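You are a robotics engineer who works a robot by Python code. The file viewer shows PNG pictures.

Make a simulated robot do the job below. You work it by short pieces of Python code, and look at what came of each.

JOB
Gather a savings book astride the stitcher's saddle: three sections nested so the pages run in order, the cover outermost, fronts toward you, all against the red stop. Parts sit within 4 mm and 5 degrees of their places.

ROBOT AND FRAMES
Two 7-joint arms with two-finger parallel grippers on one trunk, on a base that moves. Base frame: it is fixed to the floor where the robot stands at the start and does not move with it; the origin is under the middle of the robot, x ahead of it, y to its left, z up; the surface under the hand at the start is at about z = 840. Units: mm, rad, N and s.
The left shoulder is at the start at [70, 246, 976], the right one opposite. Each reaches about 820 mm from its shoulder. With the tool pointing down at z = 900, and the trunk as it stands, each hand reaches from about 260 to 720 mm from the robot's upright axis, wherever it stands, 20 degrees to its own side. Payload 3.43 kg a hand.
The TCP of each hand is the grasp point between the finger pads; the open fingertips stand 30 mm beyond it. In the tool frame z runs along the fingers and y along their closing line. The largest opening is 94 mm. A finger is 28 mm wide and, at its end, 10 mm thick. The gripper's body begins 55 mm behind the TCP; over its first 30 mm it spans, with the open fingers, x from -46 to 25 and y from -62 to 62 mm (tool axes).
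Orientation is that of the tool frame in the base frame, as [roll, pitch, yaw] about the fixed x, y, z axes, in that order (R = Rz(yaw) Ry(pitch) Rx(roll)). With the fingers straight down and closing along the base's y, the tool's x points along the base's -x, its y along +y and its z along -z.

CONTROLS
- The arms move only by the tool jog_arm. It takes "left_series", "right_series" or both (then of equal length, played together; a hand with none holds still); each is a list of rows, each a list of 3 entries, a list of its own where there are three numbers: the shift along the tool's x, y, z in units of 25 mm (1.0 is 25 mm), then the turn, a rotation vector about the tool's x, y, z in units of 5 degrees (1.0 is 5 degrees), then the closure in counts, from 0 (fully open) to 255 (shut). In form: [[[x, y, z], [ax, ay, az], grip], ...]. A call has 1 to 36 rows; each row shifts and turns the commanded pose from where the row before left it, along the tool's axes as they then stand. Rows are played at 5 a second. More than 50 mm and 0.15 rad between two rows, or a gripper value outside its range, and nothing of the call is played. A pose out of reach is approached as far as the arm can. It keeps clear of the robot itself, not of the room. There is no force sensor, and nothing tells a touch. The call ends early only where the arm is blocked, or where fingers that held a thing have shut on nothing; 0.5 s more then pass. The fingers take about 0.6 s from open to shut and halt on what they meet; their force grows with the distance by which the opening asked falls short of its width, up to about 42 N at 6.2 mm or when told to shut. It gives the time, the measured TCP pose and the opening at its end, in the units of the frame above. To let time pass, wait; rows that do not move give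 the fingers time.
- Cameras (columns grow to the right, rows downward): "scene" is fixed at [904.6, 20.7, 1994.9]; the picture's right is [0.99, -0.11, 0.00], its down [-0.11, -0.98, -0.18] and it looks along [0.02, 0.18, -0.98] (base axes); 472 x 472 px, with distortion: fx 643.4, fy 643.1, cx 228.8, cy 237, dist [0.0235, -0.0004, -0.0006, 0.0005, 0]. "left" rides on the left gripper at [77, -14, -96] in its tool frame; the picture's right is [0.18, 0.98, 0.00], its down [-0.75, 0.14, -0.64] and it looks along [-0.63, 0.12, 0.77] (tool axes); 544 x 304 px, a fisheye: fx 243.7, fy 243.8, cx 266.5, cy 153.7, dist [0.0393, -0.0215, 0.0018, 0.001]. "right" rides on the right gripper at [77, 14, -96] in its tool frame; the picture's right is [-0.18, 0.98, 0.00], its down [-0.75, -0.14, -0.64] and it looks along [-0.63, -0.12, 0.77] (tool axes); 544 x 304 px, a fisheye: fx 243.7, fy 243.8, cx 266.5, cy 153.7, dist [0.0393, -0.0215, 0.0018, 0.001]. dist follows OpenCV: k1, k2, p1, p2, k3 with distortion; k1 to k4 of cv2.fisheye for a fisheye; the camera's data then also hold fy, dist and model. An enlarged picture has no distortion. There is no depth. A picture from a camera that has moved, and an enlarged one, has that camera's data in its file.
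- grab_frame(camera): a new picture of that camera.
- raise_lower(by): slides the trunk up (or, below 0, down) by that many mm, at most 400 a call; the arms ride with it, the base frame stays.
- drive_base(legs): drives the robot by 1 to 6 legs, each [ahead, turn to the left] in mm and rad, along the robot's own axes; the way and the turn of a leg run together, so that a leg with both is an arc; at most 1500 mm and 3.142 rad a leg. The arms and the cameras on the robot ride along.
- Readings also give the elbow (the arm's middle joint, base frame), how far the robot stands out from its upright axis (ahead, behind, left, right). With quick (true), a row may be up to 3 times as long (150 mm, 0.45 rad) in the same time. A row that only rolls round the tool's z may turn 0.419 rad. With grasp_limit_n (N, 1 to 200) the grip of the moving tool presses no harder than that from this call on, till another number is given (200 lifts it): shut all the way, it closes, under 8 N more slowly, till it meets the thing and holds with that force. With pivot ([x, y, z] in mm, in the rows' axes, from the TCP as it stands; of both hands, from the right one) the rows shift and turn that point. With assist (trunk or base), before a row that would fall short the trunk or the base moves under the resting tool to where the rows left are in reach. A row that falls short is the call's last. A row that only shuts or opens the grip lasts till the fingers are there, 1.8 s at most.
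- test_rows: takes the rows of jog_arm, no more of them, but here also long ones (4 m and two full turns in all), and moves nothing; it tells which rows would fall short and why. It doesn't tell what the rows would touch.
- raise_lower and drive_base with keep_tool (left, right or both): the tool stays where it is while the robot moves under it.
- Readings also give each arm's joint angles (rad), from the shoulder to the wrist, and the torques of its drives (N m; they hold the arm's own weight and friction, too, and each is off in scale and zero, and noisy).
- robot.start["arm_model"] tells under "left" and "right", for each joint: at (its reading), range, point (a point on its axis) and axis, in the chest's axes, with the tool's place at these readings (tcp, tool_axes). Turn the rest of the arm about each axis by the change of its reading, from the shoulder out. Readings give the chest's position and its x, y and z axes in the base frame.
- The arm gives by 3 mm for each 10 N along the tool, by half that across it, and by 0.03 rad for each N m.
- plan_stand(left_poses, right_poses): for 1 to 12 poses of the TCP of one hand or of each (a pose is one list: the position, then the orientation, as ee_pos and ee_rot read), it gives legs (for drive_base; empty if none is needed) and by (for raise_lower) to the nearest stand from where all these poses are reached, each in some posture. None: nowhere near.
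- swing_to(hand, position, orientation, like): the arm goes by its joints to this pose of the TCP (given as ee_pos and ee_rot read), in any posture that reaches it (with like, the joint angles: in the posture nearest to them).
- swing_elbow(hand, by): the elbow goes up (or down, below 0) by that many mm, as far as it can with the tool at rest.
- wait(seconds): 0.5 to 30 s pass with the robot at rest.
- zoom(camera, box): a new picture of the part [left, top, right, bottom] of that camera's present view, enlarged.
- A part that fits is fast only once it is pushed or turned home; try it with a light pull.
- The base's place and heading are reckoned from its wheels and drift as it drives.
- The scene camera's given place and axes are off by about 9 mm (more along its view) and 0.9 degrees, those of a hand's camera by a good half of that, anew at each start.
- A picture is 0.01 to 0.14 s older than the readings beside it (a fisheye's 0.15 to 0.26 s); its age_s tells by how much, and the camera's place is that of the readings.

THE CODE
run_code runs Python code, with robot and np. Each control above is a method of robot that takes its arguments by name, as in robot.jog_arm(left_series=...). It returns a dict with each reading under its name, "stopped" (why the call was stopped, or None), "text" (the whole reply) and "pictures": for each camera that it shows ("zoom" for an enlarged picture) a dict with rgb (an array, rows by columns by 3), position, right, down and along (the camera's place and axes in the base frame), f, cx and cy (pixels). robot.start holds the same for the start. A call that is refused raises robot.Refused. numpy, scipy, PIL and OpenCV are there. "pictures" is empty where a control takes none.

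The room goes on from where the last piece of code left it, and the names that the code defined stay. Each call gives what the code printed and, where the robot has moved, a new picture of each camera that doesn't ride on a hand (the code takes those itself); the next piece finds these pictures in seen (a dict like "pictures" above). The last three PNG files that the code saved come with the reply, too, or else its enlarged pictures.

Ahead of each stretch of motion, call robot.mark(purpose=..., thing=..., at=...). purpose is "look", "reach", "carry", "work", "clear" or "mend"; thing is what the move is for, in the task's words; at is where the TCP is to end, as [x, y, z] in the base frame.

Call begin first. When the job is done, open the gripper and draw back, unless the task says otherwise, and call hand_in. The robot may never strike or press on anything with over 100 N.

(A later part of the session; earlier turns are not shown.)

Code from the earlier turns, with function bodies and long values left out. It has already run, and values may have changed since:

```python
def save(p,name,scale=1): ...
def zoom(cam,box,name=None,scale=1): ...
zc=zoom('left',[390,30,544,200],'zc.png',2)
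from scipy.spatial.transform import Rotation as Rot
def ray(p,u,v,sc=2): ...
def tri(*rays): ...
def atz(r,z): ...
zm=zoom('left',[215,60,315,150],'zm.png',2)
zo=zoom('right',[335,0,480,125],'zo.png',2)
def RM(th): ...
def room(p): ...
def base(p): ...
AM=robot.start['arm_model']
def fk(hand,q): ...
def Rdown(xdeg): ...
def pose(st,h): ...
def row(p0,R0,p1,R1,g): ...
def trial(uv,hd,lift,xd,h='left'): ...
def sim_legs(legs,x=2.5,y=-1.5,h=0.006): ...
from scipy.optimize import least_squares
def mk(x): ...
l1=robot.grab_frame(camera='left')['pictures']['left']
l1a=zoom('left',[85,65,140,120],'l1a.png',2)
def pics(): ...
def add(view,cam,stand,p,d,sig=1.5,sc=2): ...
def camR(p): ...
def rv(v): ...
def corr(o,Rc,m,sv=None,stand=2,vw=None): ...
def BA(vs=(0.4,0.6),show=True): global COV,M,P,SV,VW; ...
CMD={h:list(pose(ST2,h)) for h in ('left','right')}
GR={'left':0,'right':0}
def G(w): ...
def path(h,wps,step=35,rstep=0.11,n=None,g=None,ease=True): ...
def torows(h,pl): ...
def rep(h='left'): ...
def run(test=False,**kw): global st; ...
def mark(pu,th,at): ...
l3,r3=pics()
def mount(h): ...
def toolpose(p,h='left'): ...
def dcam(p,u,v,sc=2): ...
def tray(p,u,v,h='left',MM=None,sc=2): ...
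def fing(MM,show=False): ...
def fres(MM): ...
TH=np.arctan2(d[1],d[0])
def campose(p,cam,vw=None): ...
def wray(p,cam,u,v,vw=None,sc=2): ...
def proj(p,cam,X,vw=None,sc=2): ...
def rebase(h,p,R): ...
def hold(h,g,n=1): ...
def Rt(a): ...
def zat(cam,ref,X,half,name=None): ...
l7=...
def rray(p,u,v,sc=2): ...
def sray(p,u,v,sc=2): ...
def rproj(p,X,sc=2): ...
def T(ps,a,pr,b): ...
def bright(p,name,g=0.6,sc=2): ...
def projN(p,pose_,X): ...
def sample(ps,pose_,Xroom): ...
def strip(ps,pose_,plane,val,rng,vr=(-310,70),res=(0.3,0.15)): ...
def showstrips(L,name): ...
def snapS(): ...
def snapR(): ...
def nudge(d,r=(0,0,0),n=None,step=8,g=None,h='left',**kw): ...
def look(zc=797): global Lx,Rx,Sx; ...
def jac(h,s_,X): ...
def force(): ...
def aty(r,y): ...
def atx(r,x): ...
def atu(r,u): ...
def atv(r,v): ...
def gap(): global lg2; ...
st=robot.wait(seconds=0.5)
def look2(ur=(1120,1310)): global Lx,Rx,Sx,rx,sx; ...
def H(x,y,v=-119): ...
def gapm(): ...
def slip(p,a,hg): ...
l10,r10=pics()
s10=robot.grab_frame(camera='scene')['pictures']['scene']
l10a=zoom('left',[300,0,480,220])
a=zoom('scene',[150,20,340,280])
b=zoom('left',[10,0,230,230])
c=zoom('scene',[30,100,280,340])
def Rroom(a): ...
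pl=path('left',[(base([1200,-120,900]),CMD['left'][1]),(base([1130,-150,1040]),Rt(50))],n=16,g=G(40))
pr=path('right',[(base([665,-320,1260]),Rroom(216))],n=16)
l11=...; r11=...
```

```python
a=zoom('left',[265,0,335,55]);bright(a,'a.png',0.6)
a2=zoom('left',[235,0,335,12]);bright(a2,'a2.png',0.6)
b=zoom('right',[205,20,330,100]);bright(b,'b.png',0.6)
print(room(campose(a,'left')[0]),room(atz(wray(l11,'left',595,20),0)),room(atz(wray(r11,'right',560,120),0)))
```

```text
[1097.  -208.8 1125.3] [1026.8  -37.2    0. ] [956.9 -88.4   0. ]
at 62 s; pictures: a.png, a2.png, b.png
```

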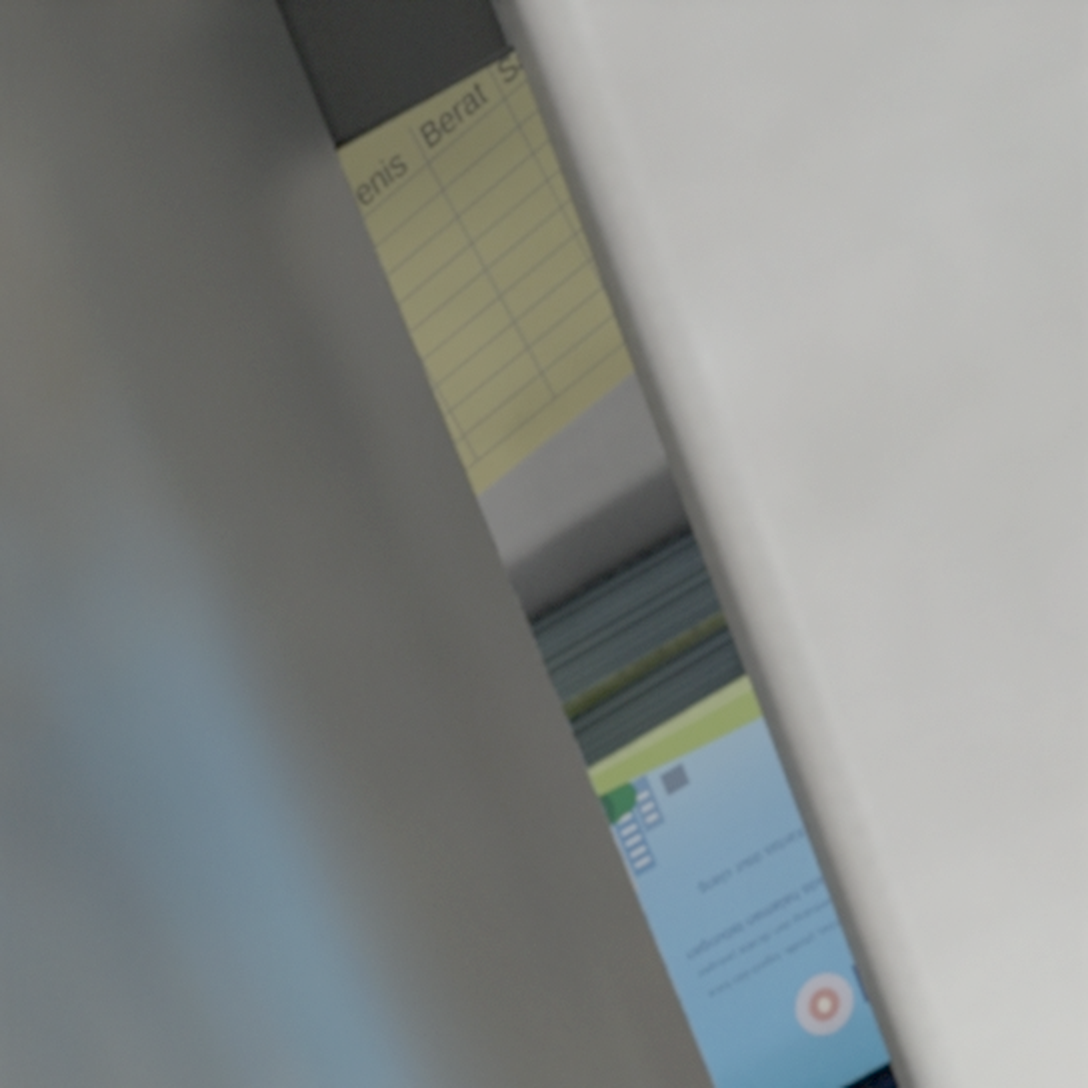

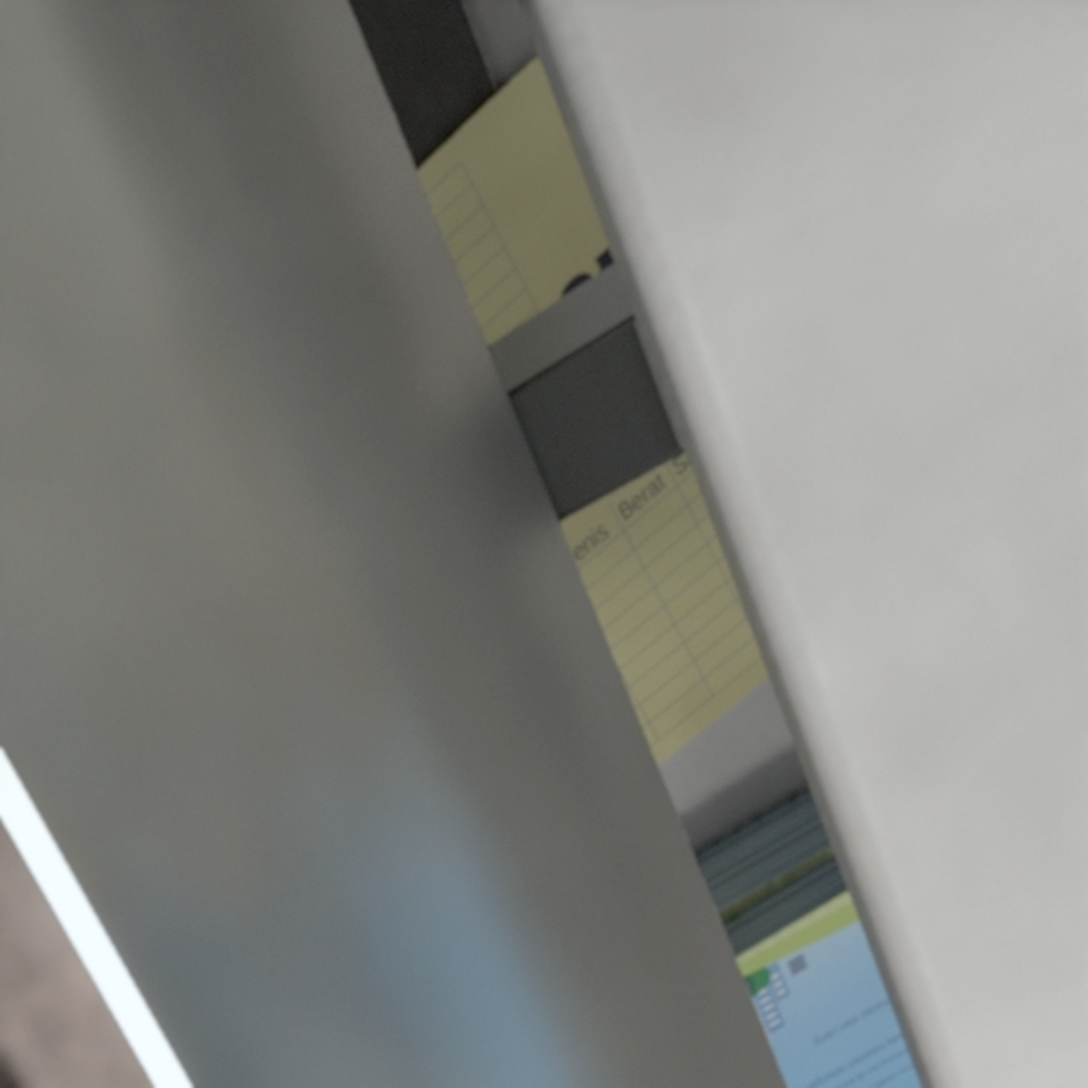

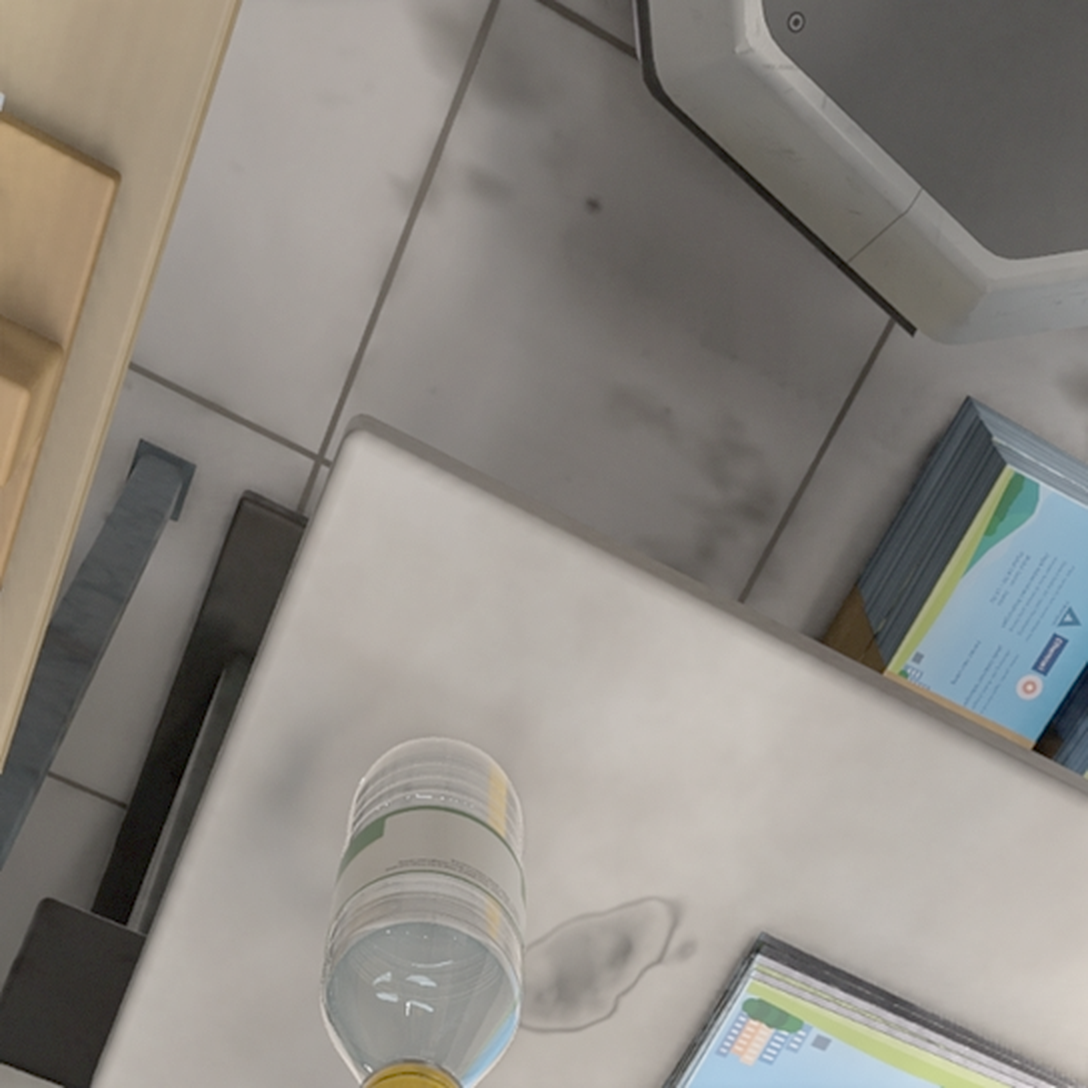

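```python
for n,px,z in [('corner',(538,57),20),('edge',(417,168),20),('footedge',(493,90),20),('fore1',(659,765),1),('fore2',(768,683),1),('line',(712,698),1),('line',(613,503),1),('bundle',(697,848),0),('bundle',(808,790),0),('bline',(463,163),18),('bline',(537,310),5)]:
    print(n,room(atz(wray(a2,'left',*px),z)))
for n,px,z in [('foot',(247,491),0),('foot top',(243,500),20),('ped',(228,660),20),('ped',(250,660),20),('leg',(196,464),0),('bundle',(968,397),0),('shelf',(352,428),702),('shelfb',(358,414),682),('body',(45,898),645),('base',(915,335),150),('base',(650,95),150)]:
    print(n,room(atz(wray(b,'right',*px),z)))
def wray0(p,cam,u,v,stand,view):
    o,Rc=corr(np.array(p['position'],float),camR(p),M[cam],SV[stand],stand,VW[view]);return o,Rc@dcam(p,u,v)
print(room(atz(wray0(zm,'left',703,377,0,'L0'),0)),atu(wray0(zm,'left',706,393,0,'L0'),1038),room(atz(wray0(zo,'right',172,717,0,'R0'),0)),room(atz(wray0(zo,'right',195,797,0,'R0'),20)))
bright(zm,'a.png',0.4);bright(zo,'b.png',0.4);bright(l1a,'c.png',0.45)
```

```text
corner [ 997.8 -215.4   20. ]
edge [1050.1 -210.    20. ]
footedge [1015.9 -215.4   20. ]
fore1 [1050.1   12.7    1. ]
fore2 [997.7   7.8   1. ]
line [1020.4    1.1    1. ]
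line [1028.5  -80.6    1. ]
bundle [1048.5   50.     0. ]
bundle [997.7  53.2   0. ]
bline [1034.5 -202.9   18. ]
bline [1028.6 -150.7    5. ]
foot [1024.3 -358.4    0. ]
foot top [1024.6 -358.7   20. ]
ped [1131.4 -330.8   20. ]
ped [1124.6 -316.7   20. ]
leg [1023.  -395.6    0. ]
bundle [760.1  51.6   0. ]
shelf [ 770.6 -329.5  702. ]
shelfb [ 771.  -328.8  682. ]
body [1008.2 -373.5  645. ]
base [727.9 -38.9 150. ]
base [ 691.7 -232.1  150. ]
[1018.6 -200.6    0. ] [1038.  -204.8  -22.5] [1021.4 -200.    -0. ] [1136.7 -230.4   20. ]
at 62 s; pictures: a.png, b.png, c.png
```

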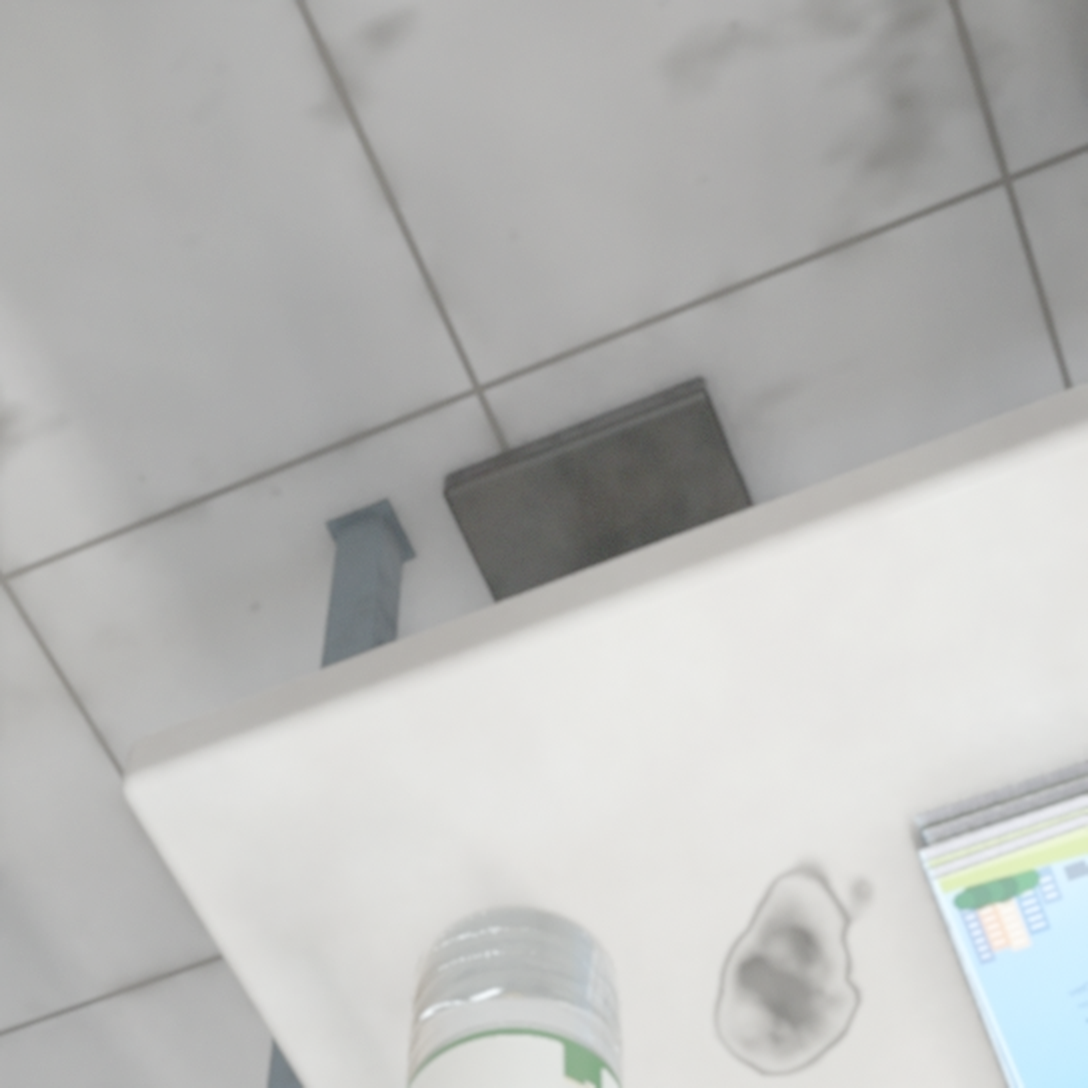

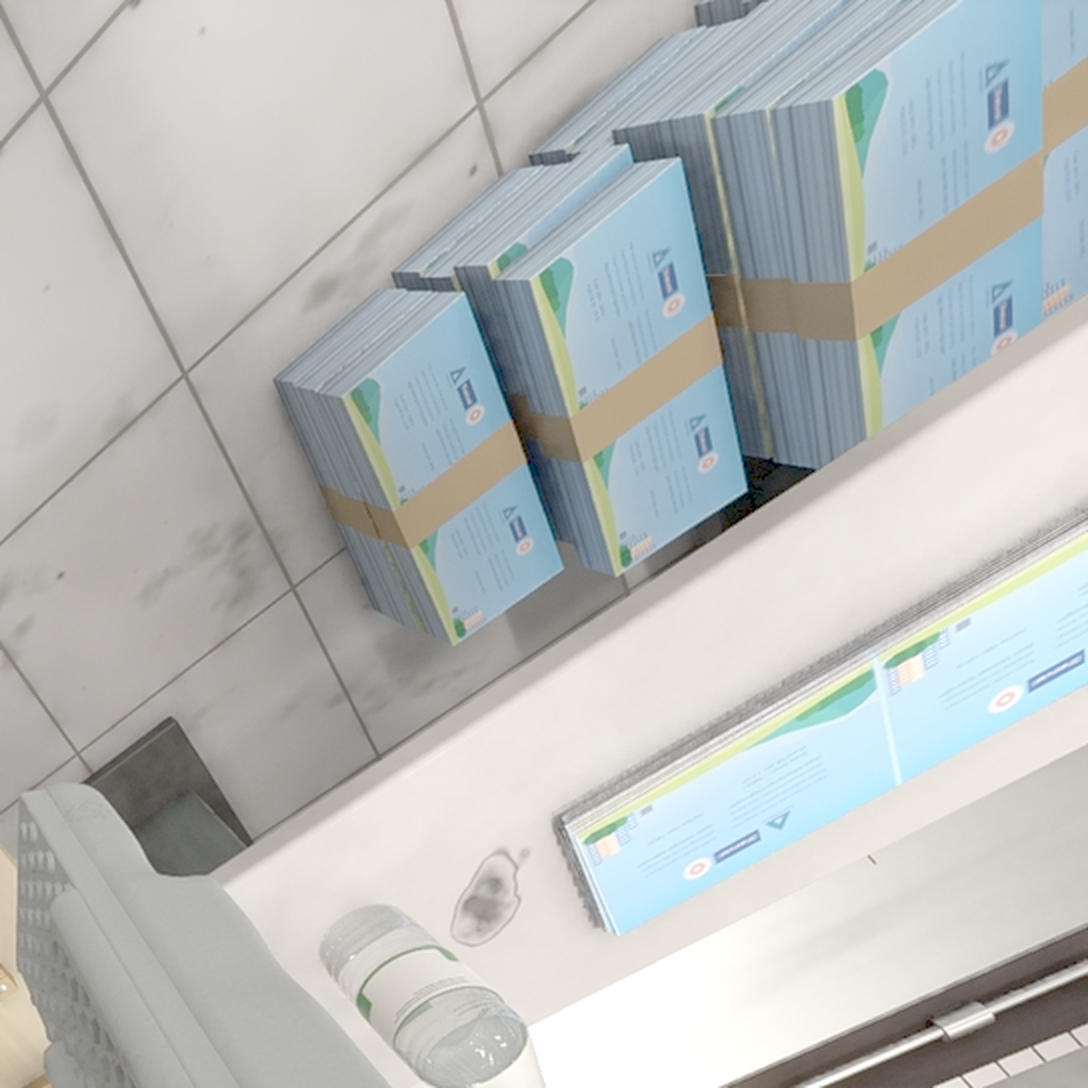

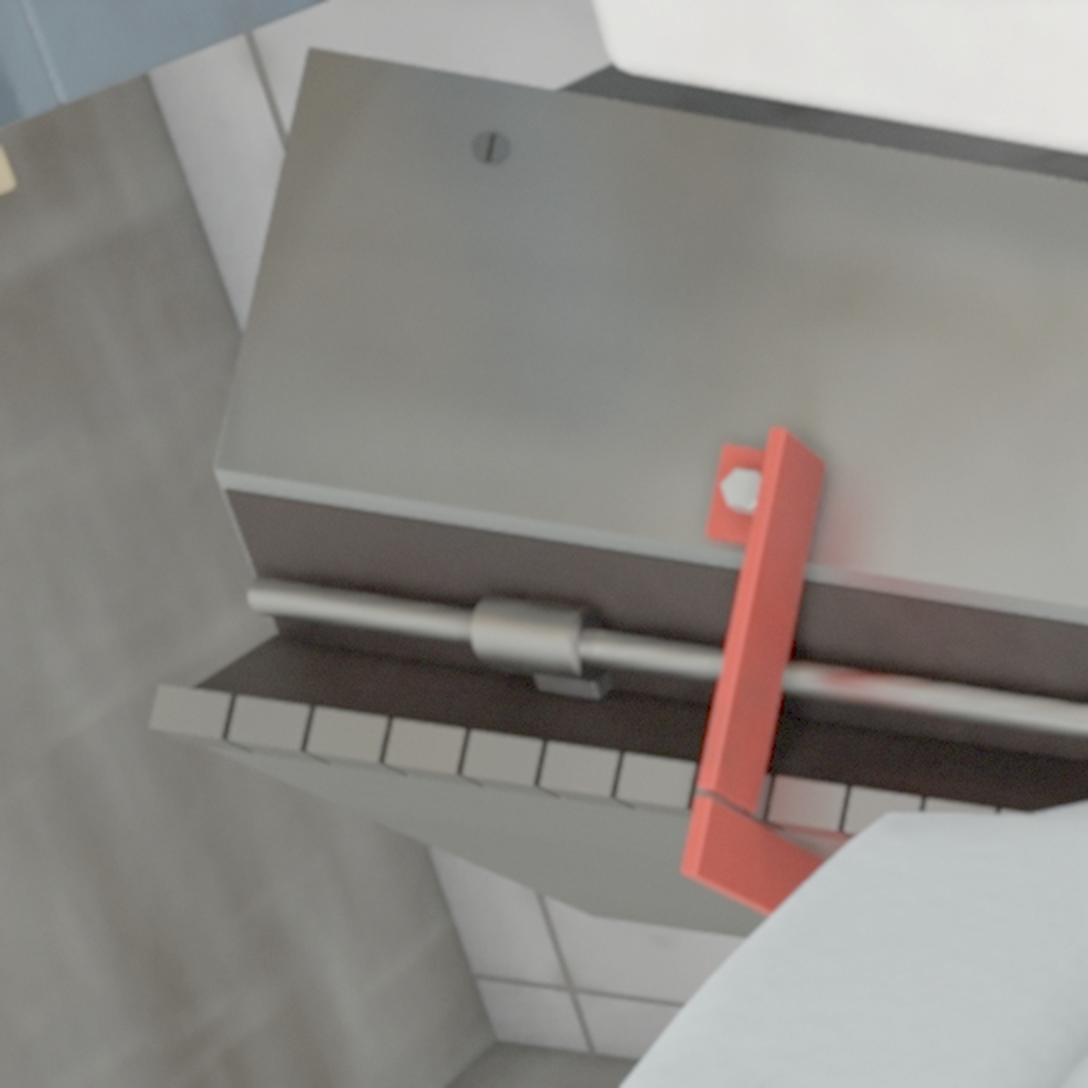

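```python
for n,p,px,z in [('chair',l7,(1012,572),0),('chair',l7,(888,470),0),('chair',l10,(905,478),0),('pole',l11,(992,277),0),('stack',l11,(1022,270),0)]:
    print(n,room(atz(wray(p,'left',*px),z)))
print('pole',room(atz(wray0(l1,'left',985,62,1,'L1'),0)))
print('shelfunit leg',room(atz(wray0(zc,'left',438,315,0,'L0'),0)),room(atz(wray0(zc,'left',378,300,0,'L0'),100)),room(atz(wray0(zc,'left',222,238,0,'L0'),836)))
print('body',atx(tray(l3,160,408),25),atx(tray(l3,888,478),25),atx(tray(l3,90,556),25))
def ik(h,p,R,q0,wq=0.02):
    rg=np.array(AM[h]['range'])
    def f(q):
        a,Ra,_=fk(h,q);return np.r_[(a-p)/100,Rot.from_matrix(Ra@R.T).as_rotvec(),wq*(q-q0)]
    s_=least_squares(f,np.clip(q0,rg[:,0]+0.03,rg[:,1]-0.03),bounds=(rg[:,0]+0.02,rg[:,1]-0.02));return s_.x,np.linalg.norm(s_.fun[:3])*100,np.linalg.norm(s_.fun[3:6])
def Rzx(z,x):
    z=np.array(z,float)/np.linalg.norm(z);x=np.array(x,float);x=x-z*(x@z);x/=np.linalg.norm(x);return np.stack([x,np.cross(z,x),z],1)
def chestpose(): return np.array(st['chest position']),RM(st['robot x, y, heading'][2])
def testchest(h,W):
    c,C=chestpose();p,R=CMD[h];rows=[]
    for w,Rw in W:
        p1,R1=c+C@np.array(w,float),C@Rw;rows.append(row(p,R,p1,R1,GR[h]));p,R=p1,R1
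    return robot.test_rows(**{h+'_series':rows})['text']
def follow(h,W,q=None,n=8):
    q=np.array(st[h+'_joint angles']) if q is None else q;p,R,_=fk(h,q)
    for w,Rw in W:
        r_=Rot.from_matrix(Rw@R.T).as_rotvec()
        for t in np.linspace(0,1,n+1)[1:]: q,e,er=ik(h,p+(np.array(w)-p)*t,rv(r_*t)@R,q)
        p,R=np.array(w,float),Rw;print(w,q.round(2).tolist(),round(e,1),round(er,3),'elbow',fk(h,q)[2][3])
    return q
c25,s25=np.cos(np.radians(25)),np.sin(np.radians(25))
for xs in (-1,1):
    W=[((400,-250,-130),Rdown(180-60*xs)),((560,-220,-250),Rzx([.6,0,-.8],[0,xs,0])),((660,-210,-390),Rzx([c25,0,-s25],[0,xs,0])),((720,-210,-425),Rzx([c25,0,-s25],[0,xs,0])),((650,-210,-200),Rzx([1,0,0],[0,xs,0]))]
    print(xs,testchest('right',W));follow('right',W)
```

```text
chair [-10983.6   6185.5      0. ]
chair [-973.1 1362.2    0. ]
chair [-1027.4  1340.4    -0. ]
pole [-121.6 1373.     0. ]
stack [-325.2 1437.7    0. ]
pole [ 477.1 1896.6    0. ]
shelfunit leg [ 239.8 -404.2    0. ] [ 145.5 -544.5  100. ] [ 214.8 -384.5  836. ]
body [ 25.  -46.4 -61.8] [ 25.   44.8 -62. ] [ 25.  -46.3 -80.1]
-1 every row is in reach
(400, -250, -130) [2.39, 1.15, 0.89, 2.21, -0.73, -1.76, 0.43] 0.0 0.0 elbow [ 179.1 -501.1   88.6]
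(560, -220, -250) [1.88, 0.92, 0.92, 2.0, -1.99, -1.05, 0.12] 0.0 0.0 elbow [ 260.8 -461.7   43.2]
(660, -210, -390) [1.66, 0.08, 0.2, 1.37, -2.84, -0.98, 1.6] 0.0 0.001 elbow [ 360.3 -264.6   -4. ]
(720, -210, -425) [1.42, -0.07, -0.01, 0.88, -2.84, -0.69, 1.68] 0.0 0.0 elbow [ 350.7 -225.6  -73.4]
(650, -210, -200) [2.06, 0.06, 0.14, 1.78, -2.68, -1.54, 1.86] 0.0 0.0 elbow [ 339.3 -259.4  109.3]
1 right hand would fall short: row 3, 4, 5 (row 3: joint 5, 7 at its end (1 is at the shoulder); short by 50.0 mm and 0.157 rad; another posture of the arm reaches the last pose; with assist the robot looks for a place from which the rows are in reach)
(400, -250, -130) [2.93, 0.5, 0.19, 2.21, -0.39, -1.07, 1.89] 0.0 0.0 elbow [ 152.1 -380.8  244.7]
(560, -220, -250) [2.41, -0.26, -0.06, 2.0, -0.51, 0.3, 2.17] 0.0 0.0 elbow [ 278.7 -173.4  189.3]
(660, -210, -390) [1.63, -0.36, -0.31, 1.37, -0.03, 0.92, 1.62] 0.0 0.0 elbow [ 345.1 -152.3  -11.3]
(720, -210, -425) [1.39, -0.23, -0.32, 0.88, 0.07, 0.66, 1.57] 0.0 0.0 elbow [ 344.6 -190.4  -78.1]
(650, -210, -200) [2.05, -0.38, -0.17, 1.78, -0.16, 1.47, 1.39] 0.0 0.0 elbow [ 323.3 -143.2   99.4]
at 62 s; pictures: scene
```

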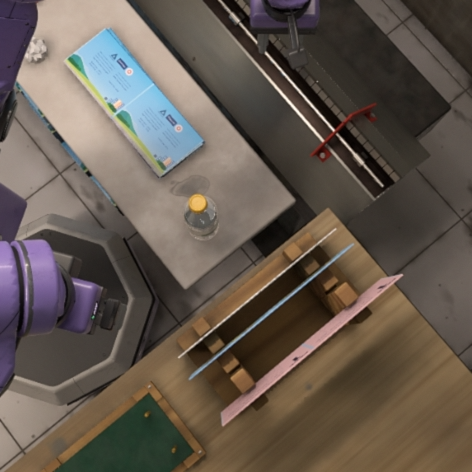

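```python
def inchest(w,Rw=None):
    c,C=chestpose();return c+C@np.array(w,float),(None if Rw is None else C@Rw)
def tochest(p): c,C=chestpose();return C.T@(np.array(p,float)-c)
def sync():
    for h in CMD: CMD[h]=list(pose(st,h))
def where():
    x,y,hd=st['robot x, y, heading'];print('stand',room([x,y,0]),round(np.degrees(hd-TH),1),'chest z',st['chest position'][2],'out',st['stands out'],'stopped',st['stopped'])
    for h in CMD: print(h,'tcp',room(st[h+'_ee_pos']),'elbow',room(st[h+'_elbow']),st[h+'_joint angles'])
mark('mend','the fallen section (page 33): fetch it from the floor',base([985,-195,25]))
ok=run(left=path('left',[inchest((360,300,70),Rdown(200))],step=38))
if ok:
    x,y,hd=st['robot x, y, heading'];tg=base([285,90,0])
    mk2=lambda z:[[z[0],0.0],[z[1],TH-hd]]
    sol=least_squares(lambda z:sim_legs(mk2(z),x,y,hd)[-1,:2]-tg[:2],[-150,-90]);legs=[[float(a),float(b)] for a,b in mk2(sol.x)];print(legs)
    st=robot.drive_base(legs=legs);sync();where()
    l12,r12=pics()
```

```text
TEST 16 left hand would fall short: row 10, 11, 12, 13, 14, 15, 16 (row 10: the arm would meet the robot's body; short by 5.0 mm and 0.017 rad; another posture of the arm reaches the last pose; with assist the robot looks for a place from which the rows are in reach)
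at 62 s; pictures: scene
```

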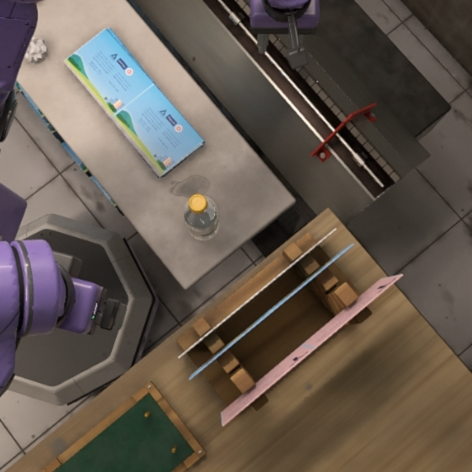

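```python
x,y,hd=st['robot x, y, heading'];tg=base([222,65,0])
mk2=lambda z:[[z[0],0.0],[z[1],TH+np.radians(15)-hd]]
sol=least_squares(lambda z:sim_legs(mk2(z),x,y,hd)[-1,:2]-tg[:2],[-150,-90]);legs=[[float(a),float(b)] for a,b in mk2(sol.x)];print(legs)
for p in sim_legs(legs,x,y,hd)[4::5]: print(room([p[0],p[1],0]),room(np.array([p[0],p[1],0])+RM(p[2])@tochest(st['left_ee_pos'])))
st=robot.drive_base(legs=legs);sync();where()
l12,r12=pics()
```

```text
[[-93.01772674031146, 0.0], [-209.5759722309612, 1.24303327563026]]
[444.6 -62.1   0. ] [1115.3 -129.2 -118. ]
[431.7 -42.8   0. ] [1102.4 -109.9 -118. ]
[418.7 -23.5   0. ] [1089.5  -90.6 -118. ]
[405.8  -4.1   0. ] [1076.5  -71.2 -118. ]
[370.4  34.2   0. ] [1029.5  175.4 -118. ]
[325.  60.   0.] [ 909.4  395.9 -118. ]
[273.9  70.5   0. ] [ 727.5  569.1 -118. ]
[222.  65.   0.] [ 501.5  678.4 -118. ]
stand [223.4  66.7   0. ] 15.3 chest z 1155.3 out [486.0, 272.0, 577.0, 341.0] stopped None
left tcp [ 494.5  681.3 1038.7] elbow [ 298.5  462.9 1396.3] [2.801, 0.363, -0.546, 1.703, 0.171, -1.126, 1.6]
right tcp [ 511.2  187.4 1260.3] elbow [ 508.6 -145.9 1401.7] [2.613, 0.216, 1.408, 1.609, 0.11, -2.012, 0.398]
at 66 s; pictures: scene, l.png, r.png
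```

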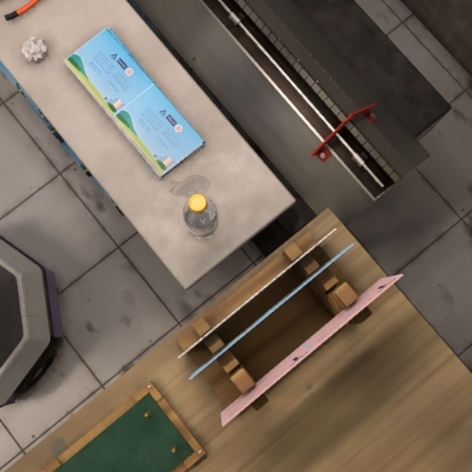

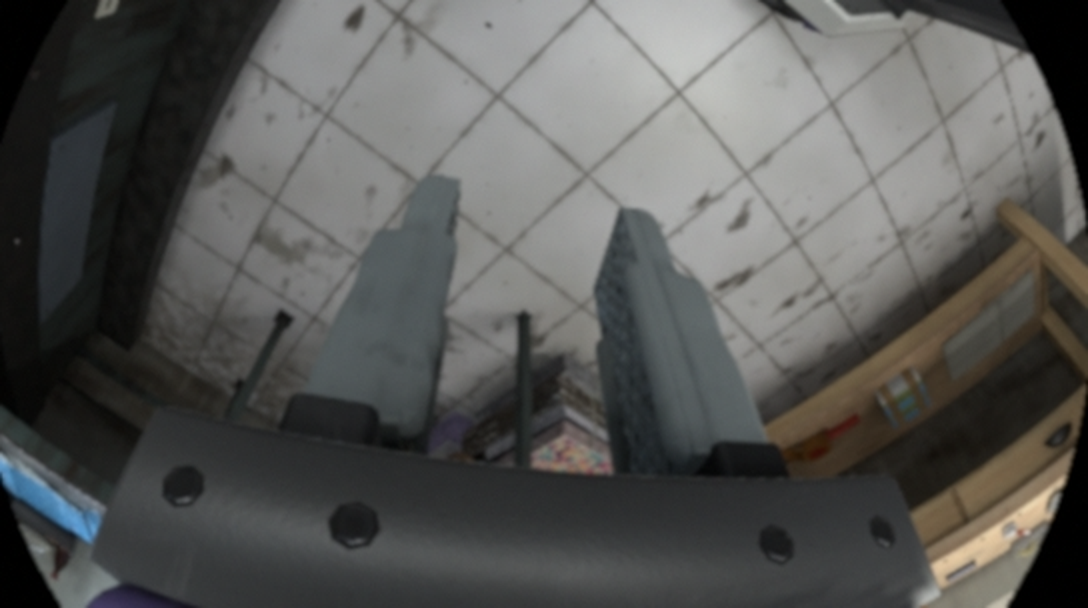

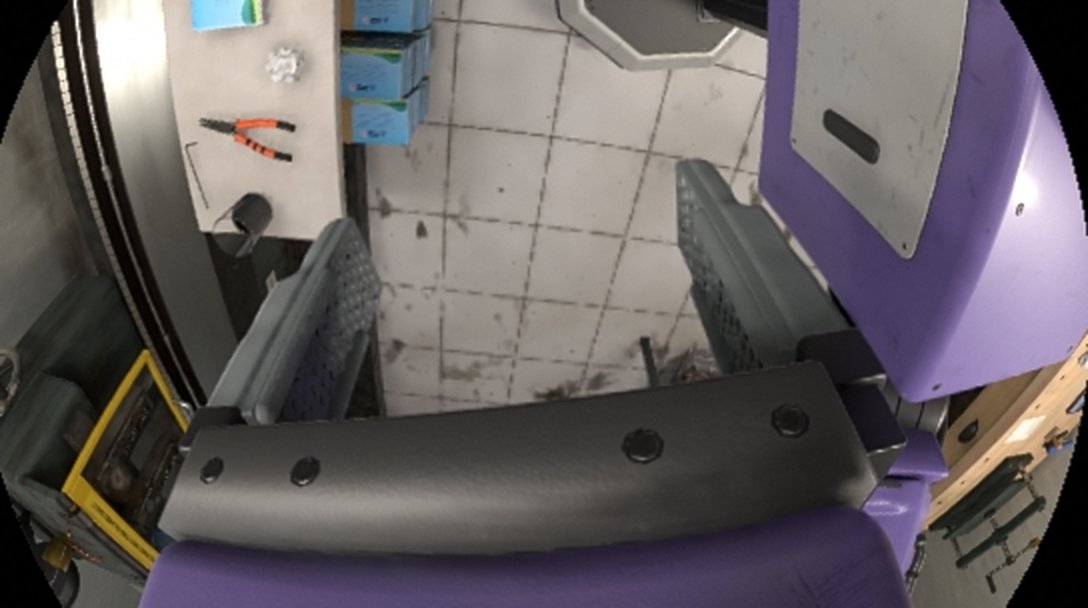

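```python
st=robot.raise_lower(by=-400)
if not st['stopped']: st=robot.raise_lower(by=-325)
sync();where();print(st['trunk travel left (down, up)'])
def Rw(z,x): return Rzx(base(z),base(x))
def pitch(a,yaw=0): a=np.radians(a);yaw=np.radians(yaw);return [np.cos(a)*np.cos(yaw),np.cos(a)*np.sin(yaw),-np.sin(a)]
def preview(h,W,**kw):
    c,C=chestpose();q=np.array(st[h+'_joint angles']);pl=path(h,W,**kw)
    for i,(p,R,g) in enumerate(pl):
        q,e,er=ik(h,C.T@(p-c),C.T@R,q);pts=fk(h,q)[2]
        if i%3==2 or i==len(pl)-1: print(i,room(p),'wrist',room(c+C@pts[5]),'elbow',room(c+C@pts[3]),q.round(2).tolist(),round(e,1),round(er,3))
    print(len(pl),robot.test_rows(**{h+'_series':torows(h,pl)})['text'] if len(pl)<=36 else 'too long')
W=[(base([600,0,420]),Rroom(270)),(base([690,-150,300]),Rw(pitch(72),[0,-1,0])),(base([860,-185,170]),Rw(pitch(40),[0,-1,0]))]
preview('right',W)
```

```text
stand [223.4  66.7   0. ] 15.3 chest z 430.8 out [486.0, 272.0, 578.0, 341.0] stopped None
left tcp [494.5 682.1 314.5] elbow [299.6 462.7 672.5] [2.8, 0.361, -0.548, 1.703, 0.175, -1.126, 1.599]
right tcp [510.4 186.1 536.3] elbow [ 506.2 -145.9  676.4] [2.615, 0.216, 1.407, 1.609, 0.113, -2.012, 0.398]
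[-10.0, 830.0]
2 [540.1 119.5 498.1] wrist [540.  119.6 688.1] elbow [ 519.4 -214.5  663.2] [2.62, 0.46, 1.32, 1.87, -0.0, -1.91, 0.45] 0.0 0.0
5 [578.3  41.1 448.3] wrist [578.2  41.2 638.3] elbow [ 524.5 -289.9  624.4] [2.6, 0.74, 1.19, 2.11, -0.16, -1.88, 0.48] 0.0 0.0
8 [617.4 -35.6 395.3] wrist [613.  -35.5 585.3] elbow [ 517.4 -356.5  562.5] [2.56, 1.05, 1.06, 2.26, -0.38, -1.93, 0.41] 0.0 0.0
11 [ 655.7 -112.9  338.4] wrist [ 621.1 -112.8  525.2] elbow [ 480.3 -413.2  473.8] [2.5, 1.43, 0.96, 2.4, -0.77, -2.0, 0.29] 0.0 0.0
14 [ 712.1 -163.1  279.9] wrist [ 641.  -162.9  456.1] elbow [ 443.2 -431.1  415.1] [2.41, 1.66, 0.84, 2.39, -1.3, -1.8, 0.01] 0.0 0.0
17 [ 786.7 -185.4  220. ] wrist [ 674.7 -185.4  373.5] elbow [ 448.  -429.5  415.2] [2.3, 1.63, 0.67, 2.24, -1.89, -1.3, -0.13] 0.0 0.0
20 [ 860. -185.  170.] wrist [ 714.5 -184.9  292.1] elbow [ 509.1 -400.4  447.5] [2.05, 1.34, 0.63, 2.01, -2.48, -0.91, 0.24] 0.0 0.0
21 every row is in reach
at 76 s; pictures: scene
```

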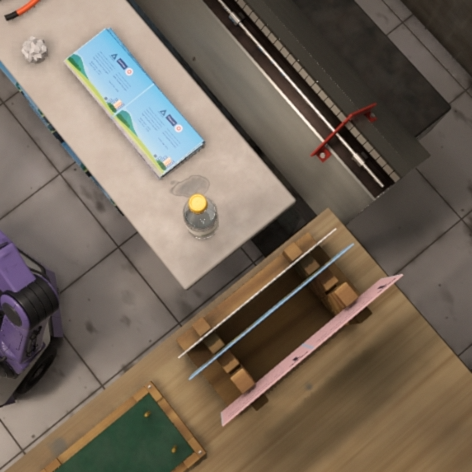

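```python
W=[(base([650,-10,390]),Rroom(270)),(base([770,-160,270]),Rw(pitch(66),[0,-1,0]))]
if run(right=path('right',W,g=G(30))):
    where();l13,r13=pics();bright(r13,'r.png',0.7)
```

```text
right t 79.9 room [ 770.1 -160.6  269. ] err [ 0.1 -0.6 -1. ] rot err mrad [-2.   3.3  2.6] w 29.3 q [2.258, 1.494, 0.906, 2.199, -1.396, -1.583, -0.101] chest z 429.4
stand [223.5  66.6   0. ] 15.3 chest z 429.4 out [505.0, 272.0, 578.0, 602.0] stopped None
left tcp [494.5 682.1 314. ] elbow [299.6 462.7 672.5] [2.8, 0.361, -0.548, 1.703, 0.175, -1.126, 1.599]
right tcp [ 770.1 -160.6  269. ] elbow [ 478.4 -415.1  442.6] [2.258, 1.494, 0.906, 2.199, -1.396, -1.583, -0.101]
at 80 s; pictures: scene, l.png, r.png
```

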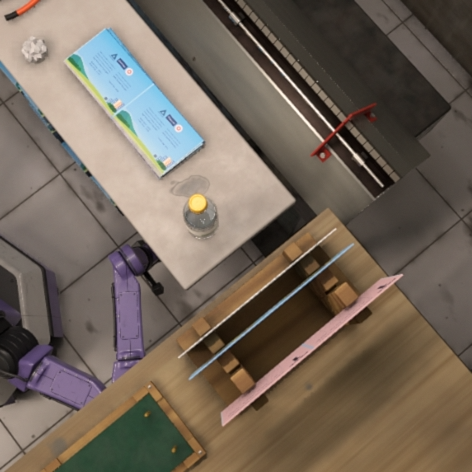

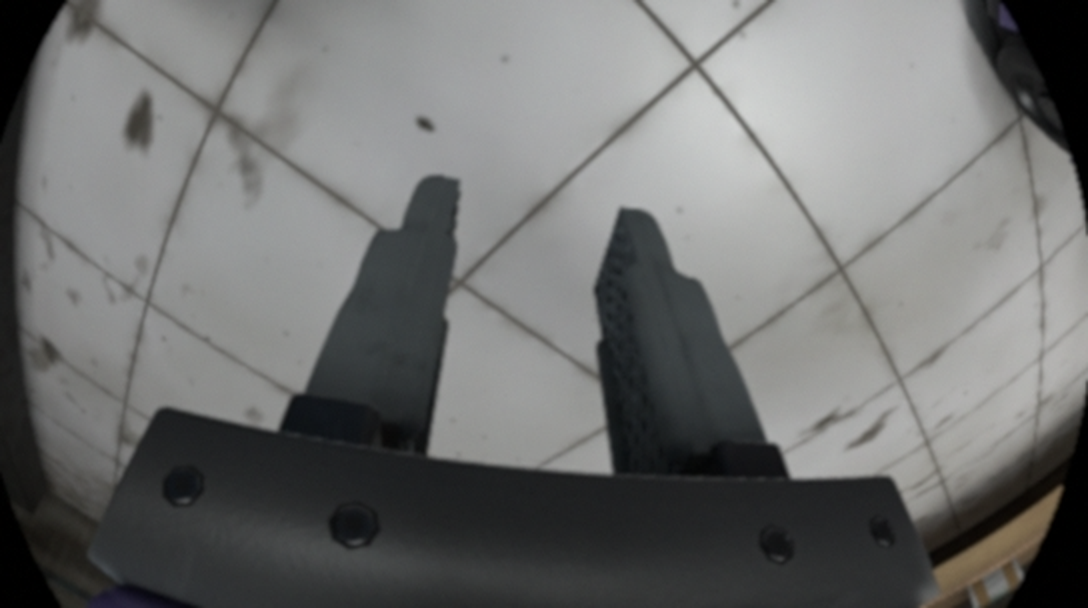

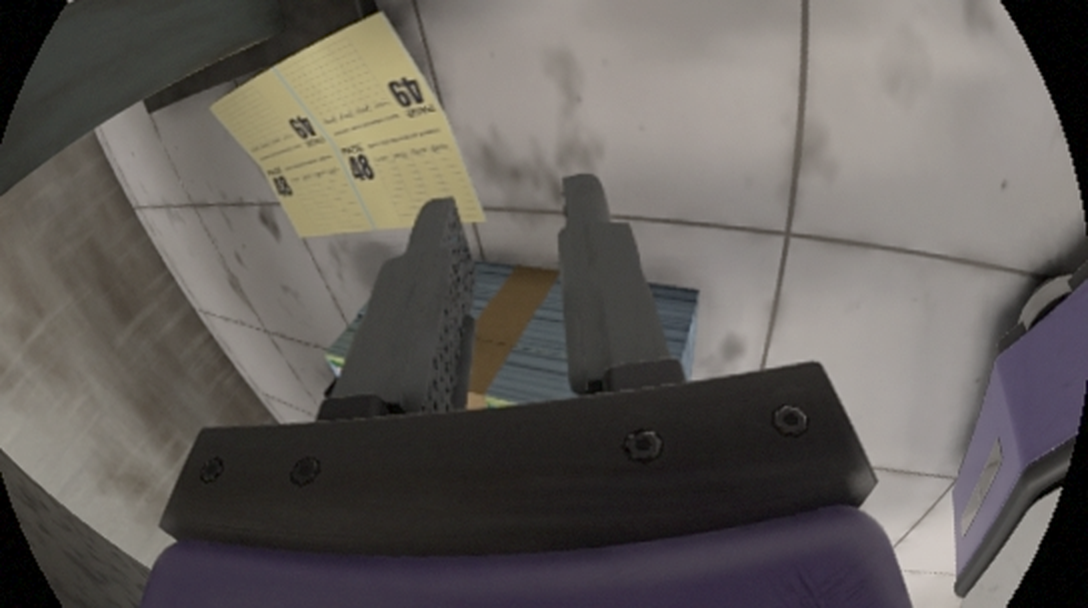

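```python
st=robot.wait(seconds=0.5)
r13a=zoom('right',[160,0,255,120]);bright(r13a,'a.png',0.6)
r13b=zoom('right',[90,25,170,130]);bright(r13b,'b.png',0.6)
r13c=zoom('right',[205,75,320,150]);bright(r13c,'c.png',0.6)
r13d=zoom('right',[330,95,415,160])
```

```text
at 80 s; pictures: scene, a.png, b.png, c.png
```

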